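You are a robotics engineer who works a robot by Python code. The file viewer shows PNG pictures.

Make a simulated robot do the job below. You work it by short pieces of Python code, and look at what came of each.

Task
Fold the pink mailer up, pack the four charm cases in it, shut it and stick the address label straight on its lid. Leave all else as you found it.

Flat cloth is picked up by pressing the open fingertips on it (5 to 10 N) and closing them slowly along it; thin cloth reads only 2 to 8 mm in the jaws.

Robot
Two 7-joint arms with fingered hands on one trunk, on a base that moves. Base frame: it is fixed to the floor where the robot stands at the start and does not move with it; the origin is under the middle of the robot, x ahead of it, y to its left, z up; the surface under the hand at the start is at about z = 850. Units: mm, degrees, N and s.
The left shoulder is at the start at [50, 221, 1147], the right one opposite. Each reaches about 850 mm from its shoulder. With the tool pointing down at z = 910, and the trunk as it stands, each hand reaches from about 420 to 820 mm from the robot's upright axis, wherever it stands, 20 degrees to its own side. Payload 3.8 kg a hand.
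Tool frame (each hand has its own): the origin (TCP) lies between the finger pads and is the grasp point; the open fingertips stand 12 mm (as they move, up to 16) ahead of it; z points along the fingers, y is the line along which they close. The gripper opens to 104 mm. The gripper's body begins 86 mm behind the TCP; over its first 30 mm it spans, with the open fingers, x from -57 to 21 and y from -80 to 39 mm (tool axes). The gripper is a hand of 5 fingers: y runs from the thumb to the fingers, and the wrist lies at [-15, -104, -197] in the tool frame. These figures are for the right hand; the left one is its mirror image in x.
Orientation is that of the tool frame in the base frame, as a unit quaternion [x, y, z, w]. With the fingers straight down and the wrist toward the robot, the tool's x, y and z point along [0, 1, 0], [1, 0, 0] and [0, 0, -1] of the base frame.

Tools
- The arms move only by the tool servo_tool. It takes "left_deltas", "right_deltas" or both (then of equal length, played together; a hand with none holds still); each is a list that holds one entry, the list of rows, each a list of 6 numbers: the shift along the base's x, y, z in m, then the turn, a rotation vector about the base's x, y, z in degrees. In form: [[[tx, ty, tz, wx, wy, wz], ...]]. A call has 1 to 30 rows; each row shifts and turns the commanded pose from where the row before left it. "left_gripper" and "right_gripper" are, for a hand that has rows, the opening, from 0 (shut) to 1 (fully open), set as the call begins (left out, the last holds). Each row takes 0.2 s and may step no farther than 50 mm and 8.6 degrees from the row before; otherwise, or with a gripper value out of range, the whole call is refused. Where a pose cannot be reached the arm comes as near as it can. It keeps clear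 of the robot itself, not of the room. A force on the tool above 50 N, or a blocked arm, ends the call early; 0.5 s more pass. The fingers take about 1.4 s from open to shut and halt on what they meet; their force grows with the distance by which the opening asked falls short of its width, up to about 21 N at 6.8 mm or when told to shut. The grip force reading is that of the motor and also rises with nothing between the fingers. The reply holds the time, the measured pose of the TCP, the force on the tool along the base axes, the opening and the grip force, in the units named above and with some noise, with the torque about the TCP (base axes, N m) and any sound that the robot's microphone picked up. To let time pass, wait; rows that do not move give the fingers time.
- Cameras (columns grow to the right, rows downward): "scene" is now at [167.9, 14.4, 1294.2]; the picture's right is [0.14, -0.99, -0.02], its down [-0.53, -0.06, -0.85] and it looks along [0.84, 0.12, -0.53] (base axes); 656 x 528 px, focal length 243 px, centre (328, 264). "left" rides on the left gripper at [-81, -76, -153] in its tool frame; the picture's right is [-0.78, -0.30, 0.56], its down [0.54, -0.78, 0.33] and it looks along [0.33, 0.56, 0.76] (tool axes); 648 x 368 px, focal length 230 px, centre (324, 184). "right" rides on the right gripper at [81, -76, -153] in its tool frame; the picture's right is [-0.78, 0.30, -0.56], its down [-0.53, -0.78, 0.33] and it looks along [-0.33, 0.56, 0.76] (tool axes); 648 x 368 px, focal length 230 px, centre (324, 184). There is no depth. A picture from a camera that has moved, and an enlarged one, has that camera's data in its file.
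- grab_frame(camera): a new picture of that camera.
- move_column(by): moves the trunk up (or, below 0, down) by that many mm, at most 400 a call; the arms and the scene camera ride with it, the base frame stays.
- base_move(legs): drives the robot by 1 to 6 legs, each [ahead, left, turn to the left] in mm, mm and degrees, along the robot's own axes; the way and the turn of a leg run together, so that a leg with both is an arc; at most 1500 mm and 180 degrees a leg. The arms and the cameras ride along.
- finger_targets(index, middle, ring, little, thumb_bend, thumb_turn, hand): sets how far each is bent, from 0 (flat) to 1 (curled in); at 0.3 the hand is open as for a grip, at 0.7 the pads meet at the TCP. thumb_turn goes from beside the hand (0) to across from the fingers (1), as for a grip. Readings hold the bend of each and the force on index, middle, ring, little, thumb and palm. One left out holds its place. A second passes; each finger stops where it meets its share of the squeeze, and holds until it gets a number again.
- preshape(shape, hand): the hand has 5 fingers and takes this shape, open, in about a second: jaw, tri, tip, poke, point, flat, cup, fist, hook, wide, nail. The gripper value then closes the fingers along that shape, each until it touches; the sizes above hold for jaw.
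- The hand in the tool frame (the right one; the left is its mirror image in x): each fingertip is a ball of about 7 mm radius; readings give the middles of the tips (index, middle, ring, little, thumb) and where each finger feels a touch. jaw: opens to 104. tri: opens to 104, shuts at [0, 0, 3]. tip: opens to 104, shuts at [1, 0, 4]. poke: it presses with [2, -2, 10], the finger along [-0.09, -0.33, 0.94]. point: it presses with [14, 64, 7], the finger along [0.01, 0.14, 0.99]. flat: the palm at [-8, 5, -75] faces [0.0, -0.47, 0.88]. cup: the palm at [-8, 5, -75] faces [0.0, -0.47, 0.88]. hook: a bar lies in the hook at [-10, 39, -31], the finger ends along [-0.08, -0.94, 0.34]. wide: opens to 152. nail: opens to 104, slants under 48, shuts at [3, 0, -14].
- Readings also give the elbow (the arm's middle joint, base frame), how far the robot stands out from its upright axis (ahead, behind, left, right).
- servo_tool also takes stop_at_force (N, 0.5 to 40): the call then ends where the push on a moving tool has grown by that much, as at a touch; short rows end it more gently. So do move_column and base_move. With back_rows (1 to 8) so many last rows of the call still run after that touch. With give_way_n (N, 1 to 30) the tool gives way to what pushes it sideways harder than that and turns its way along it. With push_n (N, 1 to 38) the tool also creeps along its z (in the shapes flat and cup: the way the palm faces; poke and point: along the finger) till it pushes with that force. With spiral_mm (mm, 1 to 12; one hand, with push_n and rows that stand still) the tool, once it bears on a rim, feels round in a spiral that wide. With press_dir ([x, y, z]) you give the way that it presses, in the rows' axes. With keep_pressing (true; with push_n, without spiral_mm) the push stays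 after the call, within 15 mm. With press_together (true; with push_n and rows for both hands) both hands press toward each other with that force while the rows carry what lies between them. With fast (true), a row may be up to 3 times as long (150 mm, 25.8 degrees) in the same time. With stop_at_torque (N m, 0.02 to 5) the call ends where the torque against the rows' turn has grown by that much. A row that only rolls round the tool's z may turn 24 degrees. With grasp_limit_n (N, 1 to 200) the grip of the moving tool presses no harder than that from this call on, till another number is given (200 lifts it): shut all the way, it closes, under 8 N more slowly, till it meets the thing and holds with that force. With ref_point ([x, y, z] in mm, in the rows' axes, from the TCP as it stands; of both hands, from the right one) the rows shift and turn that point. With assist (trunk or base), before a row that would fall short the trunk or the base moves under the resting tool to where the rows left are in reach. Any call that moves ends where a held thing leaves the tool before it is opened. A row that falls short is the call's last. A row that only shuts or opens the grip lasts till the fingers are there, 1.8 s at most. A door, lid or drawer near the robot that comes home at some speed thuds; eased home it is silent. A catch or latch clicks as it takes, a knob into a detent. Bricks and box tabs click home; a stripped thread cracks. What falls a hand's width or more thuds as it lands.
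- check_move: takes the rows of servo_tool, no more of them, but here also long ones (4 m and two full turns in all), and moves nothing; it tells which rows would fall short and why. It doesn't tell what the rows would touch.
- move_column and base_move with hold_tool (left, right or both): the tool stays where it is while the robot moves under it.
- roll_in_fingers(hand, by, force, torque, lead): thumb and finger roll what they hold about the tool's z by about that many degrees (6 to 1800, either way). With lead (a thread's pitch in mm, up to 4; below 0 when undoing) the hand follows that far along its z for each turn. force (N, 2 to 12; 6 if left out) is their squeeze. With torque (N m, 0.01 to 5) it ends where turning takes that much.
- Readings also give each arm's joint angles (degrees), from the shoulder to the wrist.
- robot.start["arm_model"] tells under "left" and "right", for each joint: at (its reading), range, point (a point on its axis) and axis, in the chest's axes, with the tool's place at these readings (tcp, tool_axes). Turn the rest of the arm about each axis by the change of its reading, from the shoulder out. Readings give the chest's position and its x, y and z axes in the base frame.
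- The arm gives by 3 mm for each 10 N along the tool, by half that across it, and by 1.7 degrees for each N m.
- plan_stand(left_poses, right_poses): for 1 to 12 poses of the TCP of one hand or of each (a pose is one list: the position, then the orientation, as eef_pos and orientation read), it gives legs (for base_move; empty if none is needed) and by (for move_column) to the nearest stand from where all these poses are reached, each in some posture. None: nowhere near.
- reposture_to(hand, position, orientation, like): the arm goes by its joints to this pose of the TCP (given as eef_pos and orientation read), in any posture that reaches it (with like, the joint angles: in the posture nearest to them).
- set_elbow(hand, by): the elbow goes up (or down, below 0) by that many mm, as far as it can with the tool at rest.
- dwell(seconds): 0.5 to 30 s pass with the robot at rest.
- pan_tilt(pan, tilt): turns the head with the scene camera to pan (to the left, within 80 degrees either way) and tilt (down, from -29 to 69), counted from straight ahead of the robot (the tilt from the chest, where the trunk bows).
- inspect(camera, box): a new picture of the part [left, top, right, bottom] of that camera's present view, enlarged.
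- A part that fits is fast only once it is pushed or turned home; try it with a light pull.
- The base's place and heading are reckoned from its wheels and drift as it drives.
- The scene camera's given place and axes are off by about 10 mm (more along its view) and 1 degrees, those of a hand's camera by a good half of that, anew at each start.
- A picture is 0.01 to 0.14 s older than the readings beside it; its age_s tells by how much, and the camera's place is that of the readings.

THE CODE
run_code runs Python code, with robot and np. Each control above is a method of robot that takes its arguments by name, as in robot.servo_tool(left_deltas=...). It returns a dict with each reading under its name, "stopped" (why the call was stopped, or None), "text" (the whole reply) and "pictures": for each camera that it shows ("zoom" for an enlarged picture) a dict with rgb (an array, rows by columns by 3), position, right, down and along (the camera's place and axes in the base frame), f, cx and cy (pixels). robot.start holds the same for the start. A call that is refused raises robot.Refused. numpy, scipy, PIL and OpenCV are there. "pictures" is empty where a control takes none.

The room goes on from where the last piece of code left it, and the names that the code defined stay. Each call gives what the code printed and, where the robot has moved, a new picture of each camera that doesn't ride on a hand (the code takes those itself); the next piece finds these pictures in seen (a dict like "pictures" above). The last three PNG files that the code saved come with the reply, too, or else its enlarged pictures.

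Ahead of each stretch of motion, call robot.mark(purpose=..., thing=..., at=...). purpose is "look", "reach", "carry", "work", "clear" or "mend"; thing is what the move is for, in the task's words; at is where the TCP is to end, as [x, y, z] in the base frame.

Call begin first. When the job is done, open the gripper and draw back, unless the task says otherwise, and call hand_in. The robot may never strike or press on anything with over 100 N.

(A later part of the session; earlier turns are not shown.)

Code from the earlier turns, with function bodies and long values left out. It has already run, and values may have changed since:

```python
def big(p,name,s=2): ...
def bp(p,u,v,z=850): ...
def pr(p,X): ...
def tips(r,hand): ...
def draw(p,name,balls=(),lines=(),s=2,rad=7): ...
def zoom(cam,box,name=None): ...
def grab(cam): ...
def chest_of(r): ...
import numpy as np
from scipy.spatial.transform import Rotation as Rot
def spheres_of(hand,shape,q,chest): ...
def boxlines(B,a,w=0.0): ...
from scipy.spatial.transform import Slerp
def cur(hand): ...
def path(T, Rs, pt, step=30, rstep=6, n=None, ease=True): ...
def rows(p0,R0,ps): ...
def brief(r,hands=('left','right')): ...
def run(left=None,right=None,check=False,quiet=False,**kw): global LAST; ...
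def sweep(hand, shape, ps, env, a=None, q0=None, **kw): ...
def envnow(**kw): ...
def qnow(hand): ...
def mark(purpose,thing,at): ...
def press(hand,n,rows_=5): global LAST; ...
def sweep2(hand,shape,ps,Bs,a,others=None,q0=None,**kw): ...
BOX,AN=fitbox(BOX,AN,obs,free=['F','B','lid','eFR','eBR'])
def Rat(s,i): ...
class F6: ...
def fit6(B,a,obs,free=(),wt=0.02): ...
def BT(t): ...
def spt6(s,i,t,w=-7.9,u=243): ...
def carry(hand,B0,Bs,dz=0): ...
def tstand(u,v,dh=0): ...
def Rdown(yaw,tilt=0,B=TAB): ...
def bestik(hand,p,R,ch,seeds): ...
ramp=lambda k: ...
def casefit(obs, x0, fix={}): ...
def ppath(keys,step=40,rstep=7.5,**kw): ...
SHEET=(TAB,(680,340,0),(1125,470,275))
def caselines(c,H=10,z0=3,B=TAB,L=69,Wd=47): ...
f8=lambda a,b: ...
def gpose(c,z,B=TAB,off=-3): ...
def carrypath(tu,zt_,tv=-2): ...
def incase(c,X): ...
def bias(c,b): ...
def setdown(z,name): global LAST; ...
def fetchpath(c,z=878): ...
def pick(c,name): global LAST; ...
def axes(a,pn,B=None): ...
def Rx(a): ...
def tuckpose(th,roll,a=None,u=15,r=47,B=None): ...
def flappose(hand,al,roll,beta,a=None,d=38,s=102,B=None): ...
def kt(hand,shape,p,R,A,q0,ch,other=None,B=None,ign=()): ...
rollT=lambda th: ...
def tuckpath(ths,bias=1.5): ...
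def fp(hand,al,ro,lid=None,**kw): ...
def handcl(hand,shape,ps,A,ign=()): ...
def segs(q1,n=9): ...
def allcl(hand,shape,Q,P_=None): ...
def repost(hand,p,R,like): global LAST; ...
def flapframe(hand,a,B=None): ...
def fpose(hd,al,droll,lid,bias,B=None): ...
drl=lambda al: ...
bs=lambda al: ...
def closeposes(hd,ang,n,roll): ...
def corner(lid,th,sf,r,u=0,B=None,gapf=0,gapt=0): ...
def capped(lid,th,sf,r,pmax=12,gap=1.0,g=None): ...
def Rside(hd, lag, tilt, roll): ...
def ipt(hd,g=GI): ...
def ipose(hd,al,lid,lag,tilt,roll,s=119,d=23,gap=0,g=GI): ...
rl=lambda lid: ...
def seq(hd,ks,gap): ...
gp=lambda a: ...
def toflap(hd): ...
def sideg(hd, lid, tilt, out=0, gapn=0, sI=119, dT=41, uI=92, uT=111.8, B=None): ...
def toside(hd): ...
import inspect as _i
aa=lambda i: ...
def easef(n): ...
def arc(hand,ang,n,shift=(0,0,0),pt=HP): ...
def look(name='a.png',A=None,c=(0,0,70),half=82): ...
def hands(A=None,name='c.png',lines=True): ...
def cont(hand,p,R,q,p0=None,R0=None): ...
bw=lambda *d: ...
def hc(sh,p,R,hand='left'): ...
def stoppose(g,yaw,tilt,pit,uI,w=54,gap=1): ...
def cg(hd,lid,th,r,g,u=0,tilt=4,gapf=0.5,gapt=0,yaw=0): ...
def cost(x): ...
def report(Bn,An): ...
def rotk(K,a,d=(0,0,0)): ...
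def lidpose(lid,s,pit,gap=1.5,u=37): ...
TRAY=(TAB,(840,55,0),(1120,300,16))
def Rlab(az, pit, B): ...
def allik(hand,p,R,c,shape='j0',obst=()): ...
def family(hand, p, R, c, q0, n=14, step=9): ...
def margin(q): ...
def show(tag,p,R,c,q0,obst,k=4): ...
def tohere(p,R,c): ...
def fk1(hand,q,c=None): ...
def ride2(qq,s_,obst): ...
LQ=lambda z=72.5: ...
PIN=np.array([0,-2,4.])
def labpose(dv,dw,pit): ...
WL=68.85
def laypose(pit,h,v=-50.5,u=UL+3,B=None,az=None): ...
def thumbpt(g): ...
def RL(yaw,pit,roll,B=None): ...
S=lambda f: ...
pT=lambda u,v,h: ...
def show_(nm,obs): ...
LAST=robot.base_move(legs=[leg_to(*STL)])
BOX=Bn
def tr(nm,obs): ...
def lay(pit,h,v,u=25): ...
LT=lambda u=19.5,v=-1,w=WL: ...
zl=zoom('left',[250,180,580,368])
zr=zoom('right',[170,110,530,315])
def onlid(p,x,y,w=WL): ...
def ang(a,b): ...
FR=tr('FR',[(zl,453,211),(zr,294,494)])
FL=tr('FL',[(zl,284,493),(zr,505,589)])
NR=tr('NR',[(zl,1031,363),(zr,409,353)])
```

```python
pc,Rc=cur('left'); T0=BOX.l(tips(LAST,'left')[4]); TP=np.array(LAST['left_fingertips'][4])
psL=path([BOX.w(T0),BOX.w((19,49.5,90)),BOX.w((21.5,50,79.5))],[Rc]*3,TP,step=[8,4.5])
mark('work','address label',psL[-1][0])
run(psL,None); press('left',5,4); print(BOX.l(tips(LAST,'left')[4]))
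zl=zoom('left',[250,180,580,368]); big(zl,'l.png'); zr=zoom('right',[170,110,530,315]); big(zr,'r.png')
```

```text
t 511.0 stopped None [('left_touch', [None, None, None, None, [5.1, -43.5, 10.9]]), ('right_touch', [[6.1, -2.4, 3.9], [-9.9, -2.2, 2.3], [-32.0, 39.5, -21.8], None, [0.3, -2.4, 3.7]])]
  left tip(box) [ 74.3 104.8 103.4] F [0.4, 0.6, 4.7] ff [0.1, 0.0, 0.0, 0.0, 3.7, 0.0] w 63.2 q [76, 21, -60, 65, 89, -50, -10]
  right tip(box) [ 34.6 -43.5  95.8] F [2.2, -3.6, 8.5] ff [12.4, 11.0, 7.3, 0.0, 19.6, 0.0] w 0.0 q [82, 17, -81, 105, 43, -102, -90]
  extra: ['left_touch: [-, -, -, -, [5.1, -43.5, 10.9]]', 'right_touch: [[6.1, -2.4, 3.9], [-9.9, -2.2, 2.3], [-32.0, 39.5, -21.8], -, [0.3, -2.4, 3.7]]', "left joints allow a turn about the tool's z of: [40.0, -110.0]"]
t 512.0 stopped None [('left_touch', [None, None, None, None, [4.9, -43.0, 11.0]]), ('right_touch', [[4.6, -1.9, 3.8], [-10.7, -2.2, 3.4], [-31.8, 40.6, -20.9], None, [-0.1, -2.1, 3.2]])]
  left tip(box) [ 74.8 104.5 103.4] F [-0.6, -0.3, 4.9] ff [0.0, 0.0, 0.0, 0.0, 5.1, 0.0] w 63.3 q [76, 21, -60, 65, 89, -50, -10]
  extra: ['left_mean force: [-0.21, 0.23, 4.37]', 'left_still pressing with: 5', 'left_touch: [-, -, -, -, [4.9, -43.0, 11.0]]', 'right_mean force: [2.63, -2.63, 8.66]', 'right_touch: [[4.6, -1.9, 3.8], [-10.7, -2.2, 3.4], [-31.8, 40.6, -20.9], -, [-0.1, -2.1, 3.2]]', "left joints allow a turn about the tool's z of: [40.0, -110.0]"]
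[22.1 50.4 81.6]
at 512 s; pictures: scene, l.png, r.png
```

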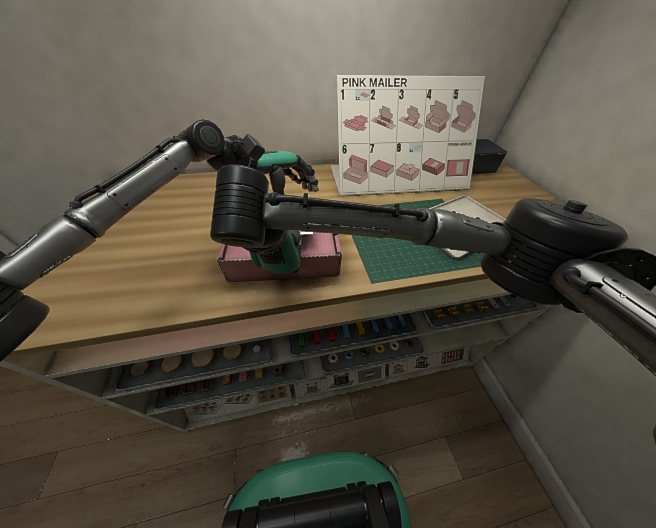

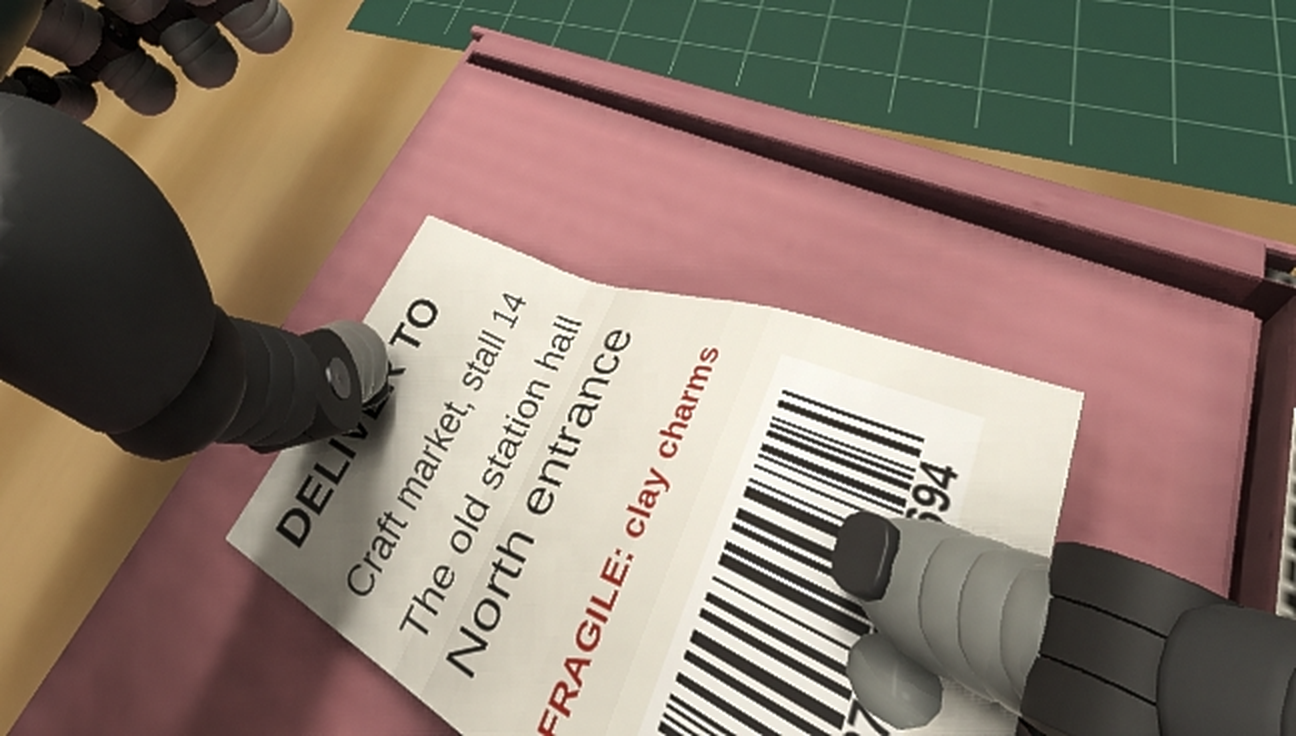

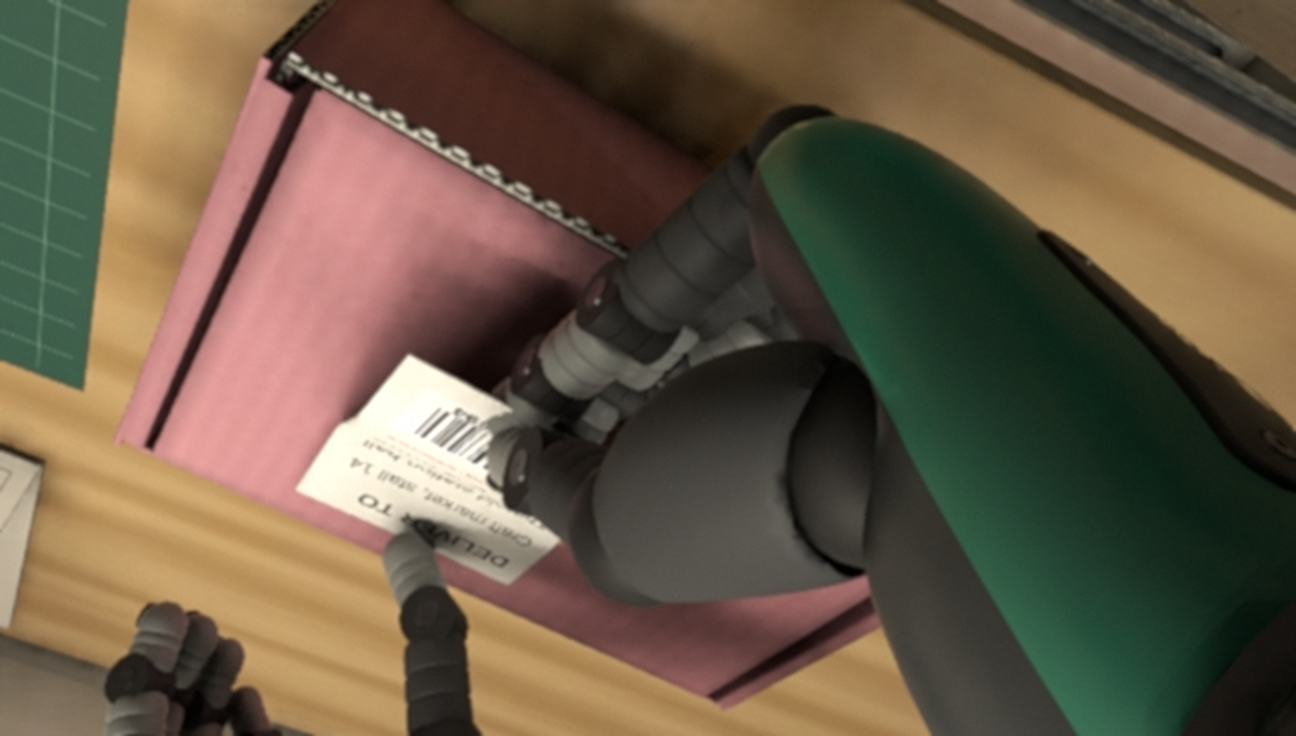

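```python
mark('clear','address label',lay(19.5,-22,-97)[0])
LAST=robot.finger_targets(thumb_bend=0.61,hand='right'); brief(LAST,['right']); print(LAST['right_fingertips'])
pc,Rc=cur('right'); P0b=BOX.l(pc+Rc@PIN); print(P0b, (BOX.R.T@(Rc@(np.array(LAST['right_fingertips'])-PIN).T)).T)
zl=zoom('left',[250,180,580,368]); big(zl,'l.png')
```

```text
t 513.3 stopped None [('left_touch', [None, None, None, None, [4.0, -42.5, 10.9]]), ('right_touch', [[4.6, -5.1, 5.3], [-10.4, -4.5, 5.0], [-28.8, 37.5, -15.3], None, None])]
  right tip(box) [ 32.9 -42.8  96.8] F [1.1, 0.1, 7.8] ff [0.4, 0.5, 7.8, 0.0, 0.0, 0.0] w 5.9 q [82, 17, -81, 105, 43, -102, -90]
  extra: ['left_mean force: [-0.2, -0.29, 5.15]', 'left_still pressing with: 5', 'left_touch: [-, -, -, -, [4.0, -42.5, 10.9]]', 'right_mean force: [1.23, -2.44, 6.08]', 'right_touch: [[4.6, -5.1, 5.3], [-10.4, -4.5, 5.0], [-28.8, 37.5, -15.3], -, -]']
[[4.8, 1.1, 4.5], [-10.1, 1.5, 4.4], [-25.9, 16.9, 2.2], [-42.6, 15.9, -12.1], [-1.2, -18.3, 3.9]]
[ 28.1 -41.6  99.8] [[  4.8  -1.2  -2.9]
 [-10.    0.6  -3.8]
 [-26.1  -4.4 -18.2]
 [-44.7 -15.  -13.1]
 [ -1.    5.5  15.3]]
at 513 s; pictures: scene, l.png
```

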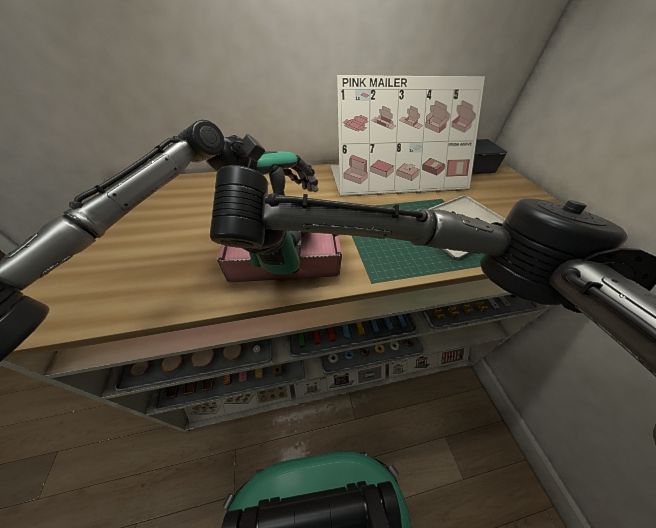

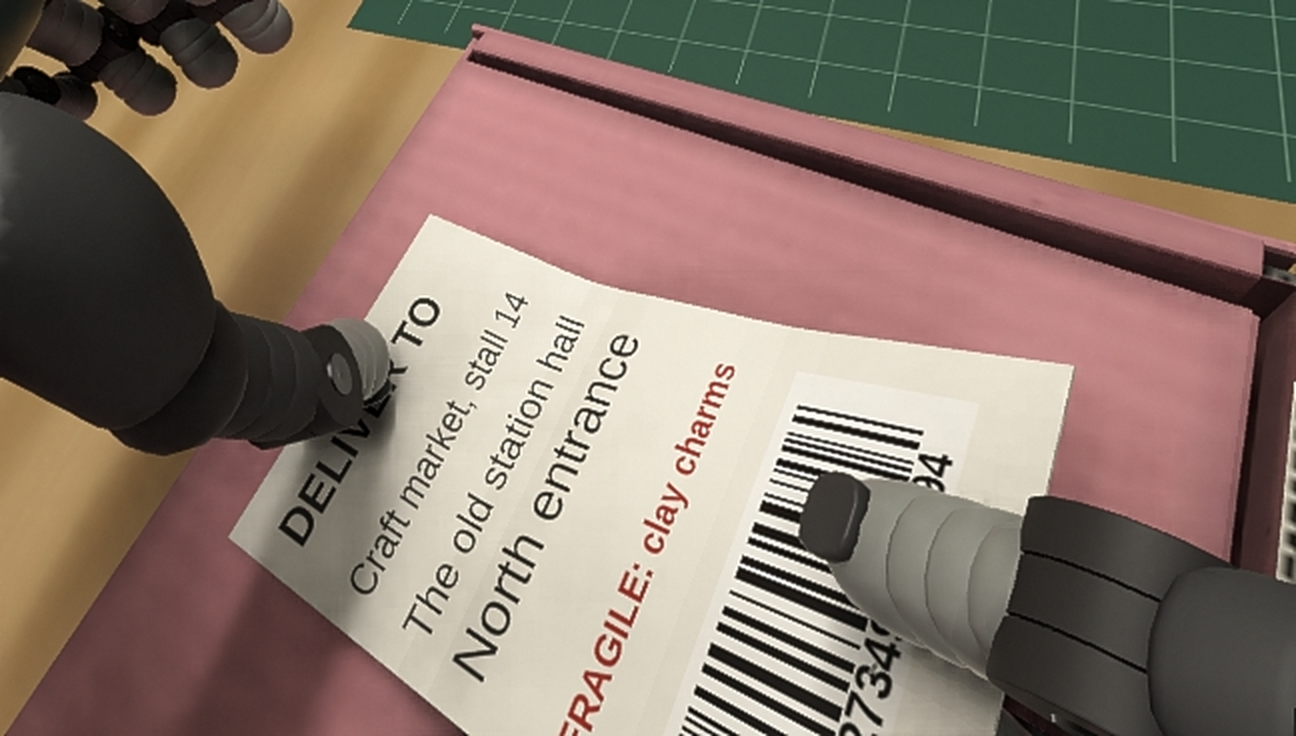

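```python
D=[(0,-1.5,4),(0,-7,6),(0,-17,6.5),(0,-30,5.5),(0,-43,2),(0,-53,-7),(0,-58,-21),(0,-58,-36),(0,-56,-45),(0,-54,-49)]
psR=[(pc+bw(*d),Rc) for d in D]
mark('clear','address label',psR[-1][0])
run(None,psR); print(BOX.l(tips(LAST,'right')))
zl=zoom('left',[250,180,580,368]); big(zl,'l.png'); prr=grab('right'); big(prr,'r.png')
```

```text
t 516.7 stopped None [('left_touch', [None, None, None, None, [6.3, -43.8, 11.3]])]
  left tip(box) [ 74.2 104.6 103.1] F [-0.5, 0.6, 4.1] ff [0.1, 0.0, 0.1, 0.0, 4.8, 0.0] w 63.9 q [76, 21, -60, 65, 89, -50, -10]
  right tip(box) [ 30.5 -96.4  45.3] F [0.0, -0.2, -0.3] ff [0.0, 0.0, 0.0, 0.1, 0.0, 0.0] w 6.4 q [80, 18, -90, 113, 40, -102, -80]
  extra: ['left_still pressing with: 5', 'left_touch: [-, -, -, -, [6.3, -43.8, 11.3]]', "right joints allow a turn about the tool's z of: [250.0, -90.0]"]
[[  30.5  -96.4   45.3]
 [  15.7  -96.3   42.7]
 [  -2.8 -101.1   33.5]
 [ -18.9 -110.3   34.7]
 [  24.8  -89.9   65.4]]
at 517 s; pictures: scene, l.png, r.png
```

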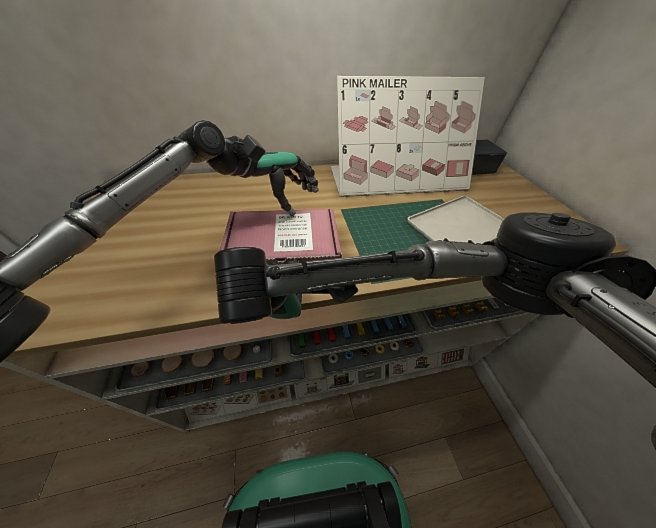

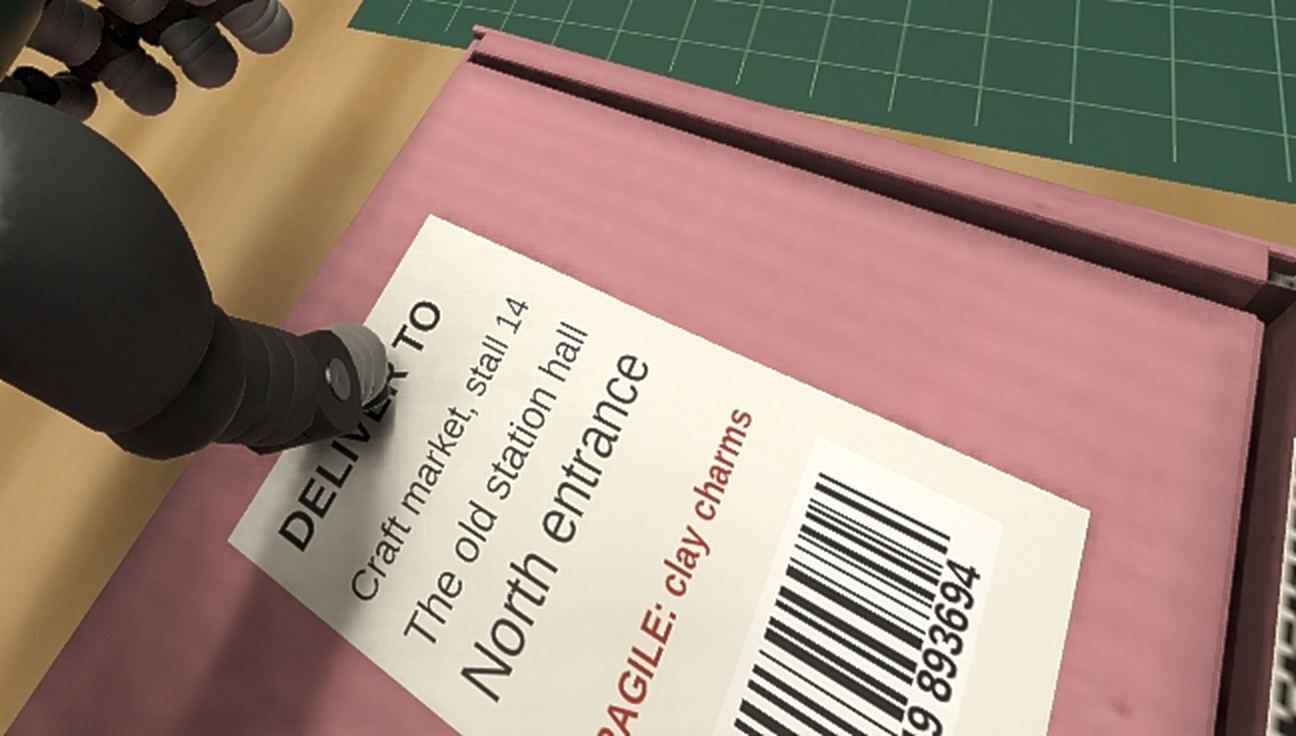

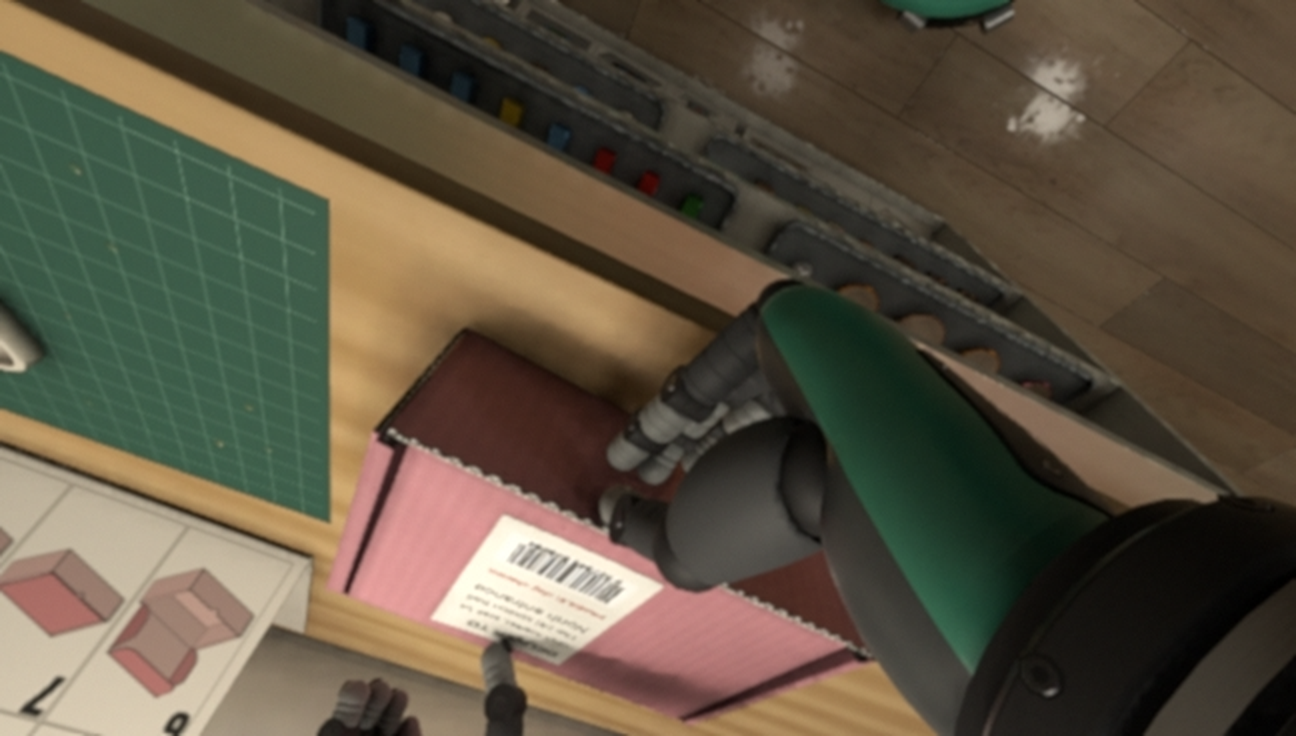

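```python
ps=grab('scene'); c=pr(ps,BOX.w((5,0,69))); zs=zoom('scene',[c[0]-66,c[1]-53,c[0]+66,c[1]+53]); big(zs,'a.png')
```

```text
at 517 s; pictures: a.png
```

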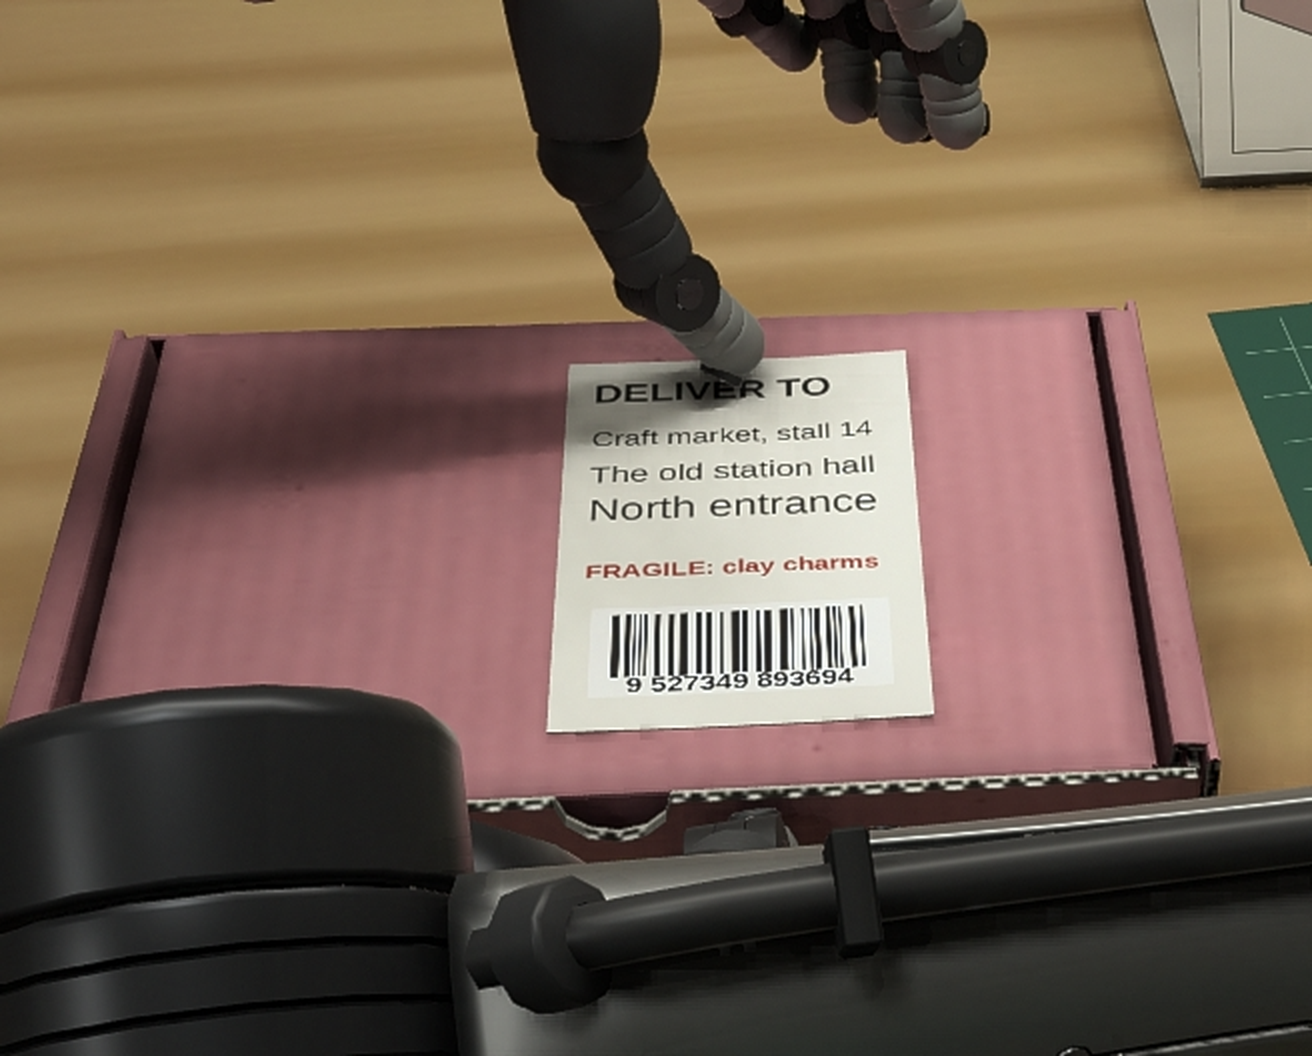

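```python
Q={k:onlid(zs,*v,w=w_) for k,v,w_ in (('FL',(569,365),69.5),('FR',(905,350),69.5),('NR',(933,714),67.5),('NL',(547,732),67.5),('bL',(165,336),68.8),('bR',(1088,311),68.8),('fR',(1154,765),66.5),('fL',(82,700),66.9))}
print({k:np.round(v[:2],1).tolist() for k,v in Q.items()})
print('far',ang(Q['FL'],Q['FR']),'near',ang(Q['NL'],Q['NR']),'left',ang(Q['NL'],Q['FL'])-90,'right',ang(Q['NR'],Q['FR'])-90,'| lid back',ang(Q['bL'],Q['bR']),'right',ang(Q['fR'],Q['bR'])-90,'left',ang(Q['fL'],Q['bL'])-90)
```

```text
{'FL': [-15.5, 56.8], 'FR': [60.7, 58.8], 'NR': [60.8, -58.0], 'NL': [-14.8, -58.4], 'bL': [-107.1, 73.1], 'bR': [104.5, 72.9], 'fR': [103.3, -73.7], 'fL': [-105.8, -43.4]}
far 1.49 near 0.34 left 0.3400000000000034 right 0.04999999999999716 | lid back -0.05 right -0.4399999999999977 left 0.6700000000000017
at 517 s; pictures: none, as the robot has not moved
```

```python
def rub(pts,n=5,step=11):
    global LAST
    P_=np.array([BOX.l(tips(LAST,'left')[4])[:2]]+list(pts),float); s=np.r_[0,np.cumsum(np.linalg.norm(np.diff(P_,axis=0),axis=1))]
    Q_=[P_[0]]
    for a,b in zip(P_[:-1],P_[1:]):
        k=max(1,int(np.ceil(np.linalg.norm(b-a)/step))); Q_+=[a+(b-a)*(i+1)/k for i in range(k)]
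    d=[list(bw(x,y,0.02*y)/1000)+[0.,0.,0.] for x,y in np.diff(Q_,axis=0)]
    mark('work','address label',cur('left')[0]+bw(*(P_[-1]-P_[0]),0))
    for i in range(0,len(d),30):
        LAST=robot.servo_tool(left_deltas=[d[i:i+30]],push_n=n,press_dir=[0,0,-1],keep_pressing=True); brief(LAST)
        if LAST['stopped']: break
    print(len(d),BOX.l(tips(LAST,'left')[4]))
pc,Rc=cur('left'); TP=np.array(LAST['left_fingertips'][4]); ch=chest_of(LAST)
test=[(BOX.w((u,v,80))-Rc@TP,Rc) for u,v in ((23,0),(23,-50),(51,-50),(51,0),(51,50),(-5,50),(-5,0),(-5,-50))]
sweep('left','j60',ppath([(pc,Rc)]+test,step=25),envnow(obst=[SHEET],other=spheres_of('right','j10',qnow('right'),ch)),AN,ignore=('lid',))
rub([(24,-50)])
zs=zoom('scene',[c[0]-66,c[1]-53,c[0]+66,c[1]+53]); draw(zs,'a.png',lines=LT(22.8,0)+boxlines(BOX,AN)[3:4])
```

```text
left sweep 17 [('-ikerr', (-0.0, 16)), ('B', (14.1, 7)), ('tuck', (15.5, 16)), ('fR', (18.7, 7)), ('tR', (19.4, 5)), ('iR', (19.4, 5))] q end [62, 37, -53, 97, 78, -52, 6]
t 519.1 stopped None [('left_touch', [None, None, None, None, [5.9, -43.6, 11.2]])]
  left tip(box) [76.6  6.2 99.7] F [0.3, 0.9, 5.1] ff [0.0, 0.0, 0.1, 0.0, 5.1, 0.0] w 64.4 q [68, 36, -62, 96, 77, -47, 11]
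  right tip(box) [ 30.5 -96.5  45.1] F [-0.7, 0.2, -0.3] ff [0.0, 0.1, 0.1, 0.1, 0.0, 0.0] w 6.4 q [80, 18, -90, 113, 40, -102, -80]
  extra: ['left_still pressing with: 5', 'left_touch: [-, -, -, -, [5.9, -43.6, 11.2]]', "left joints allow a turn about the tool's z of: [100.0, -180.0]"]
10 [ 23.5 -48.7  77.4]
at 519 s; pictures: scene, a.png
```

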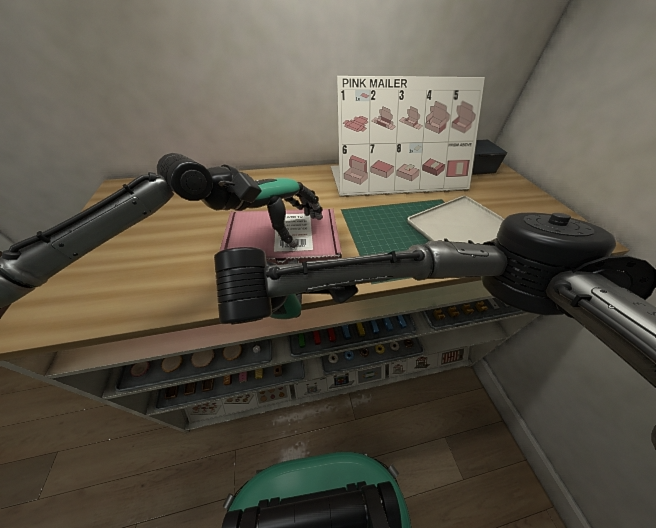

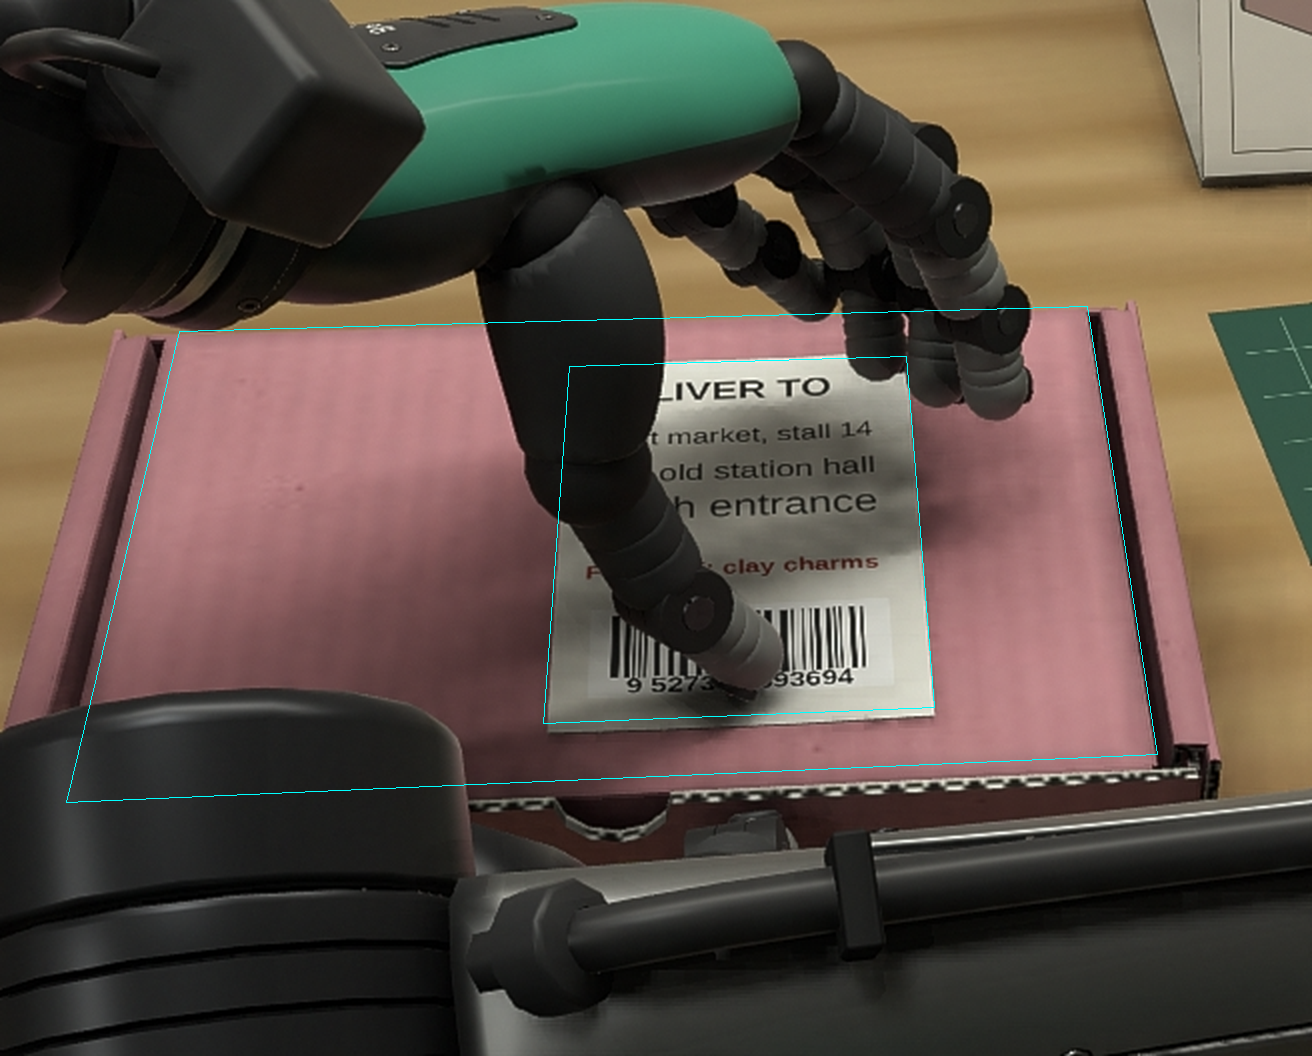

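```python
src=_i.getsource(rub).replace('0.02*y','0.04*y'); exec(src)
rub([(51.5,-49),(51.5,49.5),(-5,49.5),(-5,-49),(12,-49)],n=6,step=12.5)
zs=zoom('scene',[c[0]-66,c[1]-53,c[0]+66,c[1]+53]); draw(zs,'a.png',lines=LT(22.8,0)+boxlines(BOX,AN)[3:4])
```

```text
t 524.9 stopped None [('left_touch', [None, None, None, None, [5.4, -46.6, 11.0]])]
  left tip(box) [ 63.3   6.5 100.4] F [0.4, 0.9, 5.9] ff [0.1, 0.1, 0.0, 0.1, 5.1, 0.0] w 66.4 q [65, 36, -57, 97, 77, -50, 8]
  right tip(box) [ 30.2 -96.7  45.1] F [-0.6, -0.1, -0.8] ff [0.0, 0.0, 0.0, 0.0, 0.0, 0.1] w 6.4 q [80, 18, -90, 113, 40, -102, -80]
  extra: ['left_still pressing with: 6', 'left_touch: [-, -, -, -, [5.4, -46.6, 11.0]]', "left joints allow a turn about the tool's z of: [100.0, -180.0]"]
26 [  8.4 -51.1  77.6]
at 525 s; pictures: scene, a.png
```

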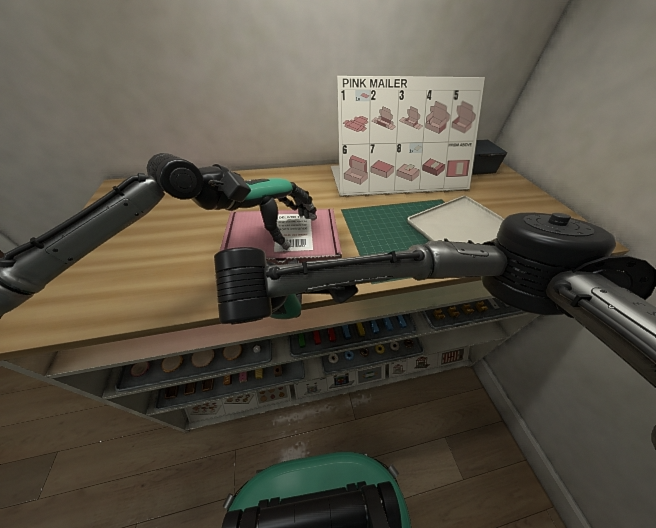

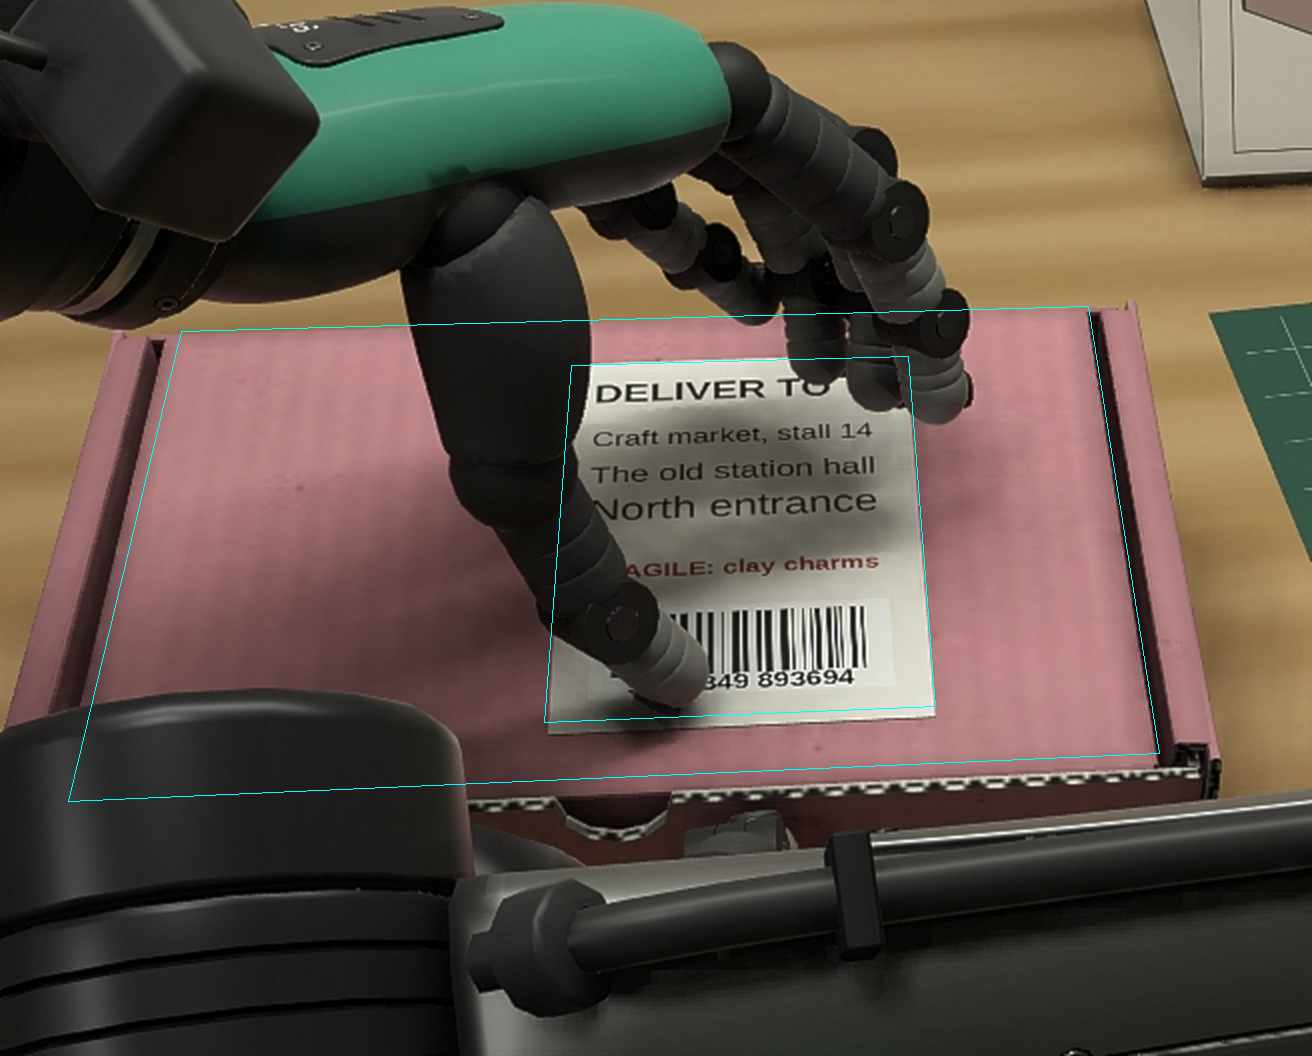

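```python
ch=chest_of(LAST); pl0,Rl0=cur('left'); pr0,Rr0=cur('right')
Rr1=Rot.from_rotvec(np.radians(12)*BOX.R[:,0]).as_matrix()@Rr0
psR=ppath([(pr0,Rr0),(pr0+bw(6,-20,16),Rr0),(pr0+bw(50,-38,70),Rr0),(pr0+bw(230,-30,125),Rr1)],step=[10,24,32],n=14)
psL=ppath([(pl0,Rl0),(pl0+bw(-4,0,20),Rl0),(pl0+bw(-60,-8,60),Rl0),(pl0+bw(-250,-30,95),Rl0)],step=[10,24,32],n=14)
qsL=sweep('left','j100',psL[4:],envnow(obst=[SHEET]),AN); sweep('right','j10',psR[:5],envnow(obst=[SHEET,TRAY]),AN); sweep('right','j100',psR[5:],envnow(obst=[SHEET,TRAY]),AN); run(psL,psR,check=True)
```

```text
left sweep 10 [('-ikerr', (-0.0, 9)), ('F', (43.7, 0)), ('lid', (45.9, 0)), ('tuck', (46.1, 0)), ('tL', (68.8, 2)), ('iL', (68.8, 2))] q end [51, 55, -19, 95, 100, -77, -16]
right sweep 5 [('-ikerr', (-0.0, 4)), ('F', (9.4, 0)), ('tuck', (17.0, 0)), ('lid', (17.6, 0)), ('table', (23.2, 0)), ('base', (35.8, 0))] q end [82, 21, -87, 122, 44, -108, -77]
right sweep 9 [('-ikerr', (-67.0, 8)), ('table', (41.4, 0)), ('chest', (62.7, 4)), ('F', (64.9, 3)), ('eFR', (65.5, 3)), ('sR', (67.2, 3))] q end [75, 75, -67, 144, 43, -93, -96]
rows 14 max step {'left': (np.float64(31.1), np.float64(0.0)), 'right': (np.float64(33.2), np.float64(1.9))}
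['right hand would fall short: row 11, 12, 13, 14 (row 11: joint 4 at its end (1 is at the shoulder); short by 10.0 mm and 1.0 degrees; the last pose is in reach with the trunk moved by 100.0 mm; with assist the robot looks for a place from which the rows are in reach)']
at 525 s; pictures: scene
```

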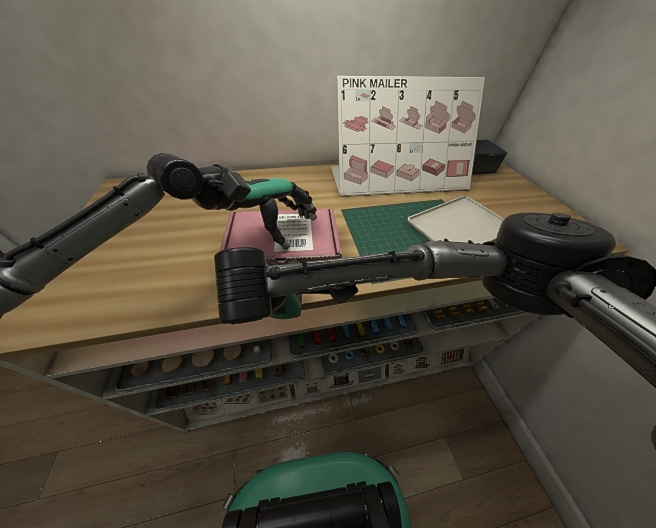

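```python
Rr1=Rot.from_rotvec(np.radians(12)*np.array([0,0,1.])).as_matrix()@Rr0; Sm=Slerp([0,1],Rot.from_matrix([Rr0,Rr1]))
psR=ppath([(pr0,Rr0),(pr0+bw(4,-16,18),Rr0),(pr0+bw(25,-16,75),Rr0),(pr0+bw(130,30,120),Sm(0.4).as_matrix()),(pr0+bw(270,115,130),Rr1)],step=[11,26,34,34],n=16)
psL=ppath([(pl0,Rl0),(pl0+bw(-4,0,22),Rl0),(pl0+bw(-70,-8,62),Rl0),(pl0+bw(-250,-30,95),Rl0)],step=[10,24,28],n=16)
qsL=sweep('left','j60',psL,envnow(obst=[SHEET]),AN,ignore=('lid',)); O_=[spheres_of('left','j100',q,ch) for q in qsL]
qs=sweep2('right','j10',psR[:6],[BOX],AN,others=O_,obst=[SHEET,TRAY]); qs=sweep2('right','j100',psR[6:],[BOX],AN,others=O_[6:],q0=qs[-1],obst=[SHEET,TRAY]); print(np.round(qs[::2]).astype(int)); run(psL,psR,check=True)
```

```text
left sweep 16 [('-ikerr', (-0.0, 15)), ('tuck', (17.7, 0)), ('F', (23.4, 0)), ('B', (42.9, 0)), ('fR', (44.2, 0)), ('tR', (46.3, 0))] q end [50, 53, -17, 95, 99, -78, -15]
right 6 [('-ikerr', (-0.0, 5)), ('F', (10.2, 0)), ('tuck', (17.9, 0)), ('lid', (18.4, 0)), ('table', (23.4, 0))] [88, 23, -84, 122, 51, -108, -80]
right 10 [('-ikerr', (-0.0, 9)), ('F', (34.9, 2)), ('sR', (35.5, 2)), ('eFR', (36.7, 2)), ('tR', (37.4, 2))] [66, 62, -46, 117, 58, -87, -138]
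[[  90   28  -82  125   53 -107  -82]
 [  90   41  -77  128   56 -102  -94]
 [  85   51  -69  128   56  -97 -107]
 [  77   59  -59  125   57  -92 -121]
 [  69   62  -50  119   59  -87 -135]]
rows 16 max step {'left': (np.float64(24.9), np.float64(0.0)), 'right': (np.float64(35.2), np.float64(1.3))}
['every row is in reach']
at 525 s; pictures: scene
```

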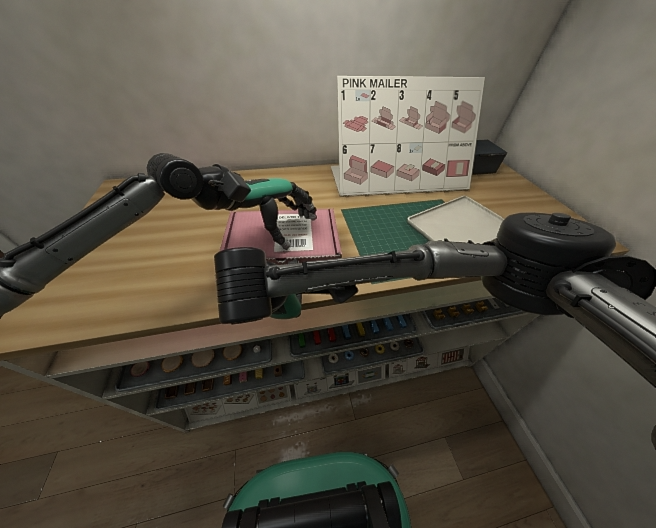

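```python
dL=rows(pl0,Rl0,psL); dR=rows(pr0,Rr0,psR)
mark('clear','pink mailer',psR[-1][0])
LAST=robot.servo_tool(left_deltas=[dL[:6]],right_deltas=[dR[:6]]); brief(LAST)
if not LAST['stopped']:
    LAST=robot.servo_tool(left_deltas=[dL[6:]],right_deltas=[dR[6:]],left_gripper=1,right_gripper=1); brief(LAST)
ps=grab('scene'); c=pr(ps,BOX.w((0,0,50))); zs=zoom('scene',[c[0]-72,c[1]-58,c[0]+72,c[1]+58]); big(zs,'a.png')
pl=grab('left'); prr=grab('right'); big(pl,'l.png'); big(prr,'r.png')
```

```text
t 527.2 stopped None []
  left tip(box) [ 22.2   0.7 149.8] F [-0.1, -0.2, 0.4] ff [0.0, 0.0, 0.0, 0.0, 0.0, 0.0] w 63.6 q [67, 42, -52, 100, 84, -55, 7]
  right tip(box) [  60.5 -111.1  123.6] F [-0.4, 0.2, -0.1] ff [0.1, 0.0, 0.0, 0.1, 0.0, 0.0] w 6.4 q [96, 23, -90, 122, 56, -103, -76]
  extra: ["left joints allow a turn about the tool's z of: [110.0, -190.0]", "right joints allow a turn about the tool's z of: [270.0, -110.0]"]
t 529.9 stopped None []
  left tip(box) [-173.4  -10.5  198. ] F [0.1, 1.1, 0.3] ff [0.0, 0.0, 0.0, 0.0, 0.0, 0.0] w 103.8 q [60, 65, -36, 95, 112, -67, -19]
  right tip(box) [305.3  -0.7 123.1] F [0.0, -0.9, 0.4] ff [0.0, 0.0, 0.0, 0.0, 0.0, 0.0] w 98.5 q [96, 69, -80, 117, 67, -76, -133]
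  extra: ["left joints allow a turn about the tool's z of: [80.0, -200.0]", "right joints allow a turn about the tool's z of: [90.0, -110.0]"]
at 530 s; pictures: scene, a.png, l.png, r.png
```

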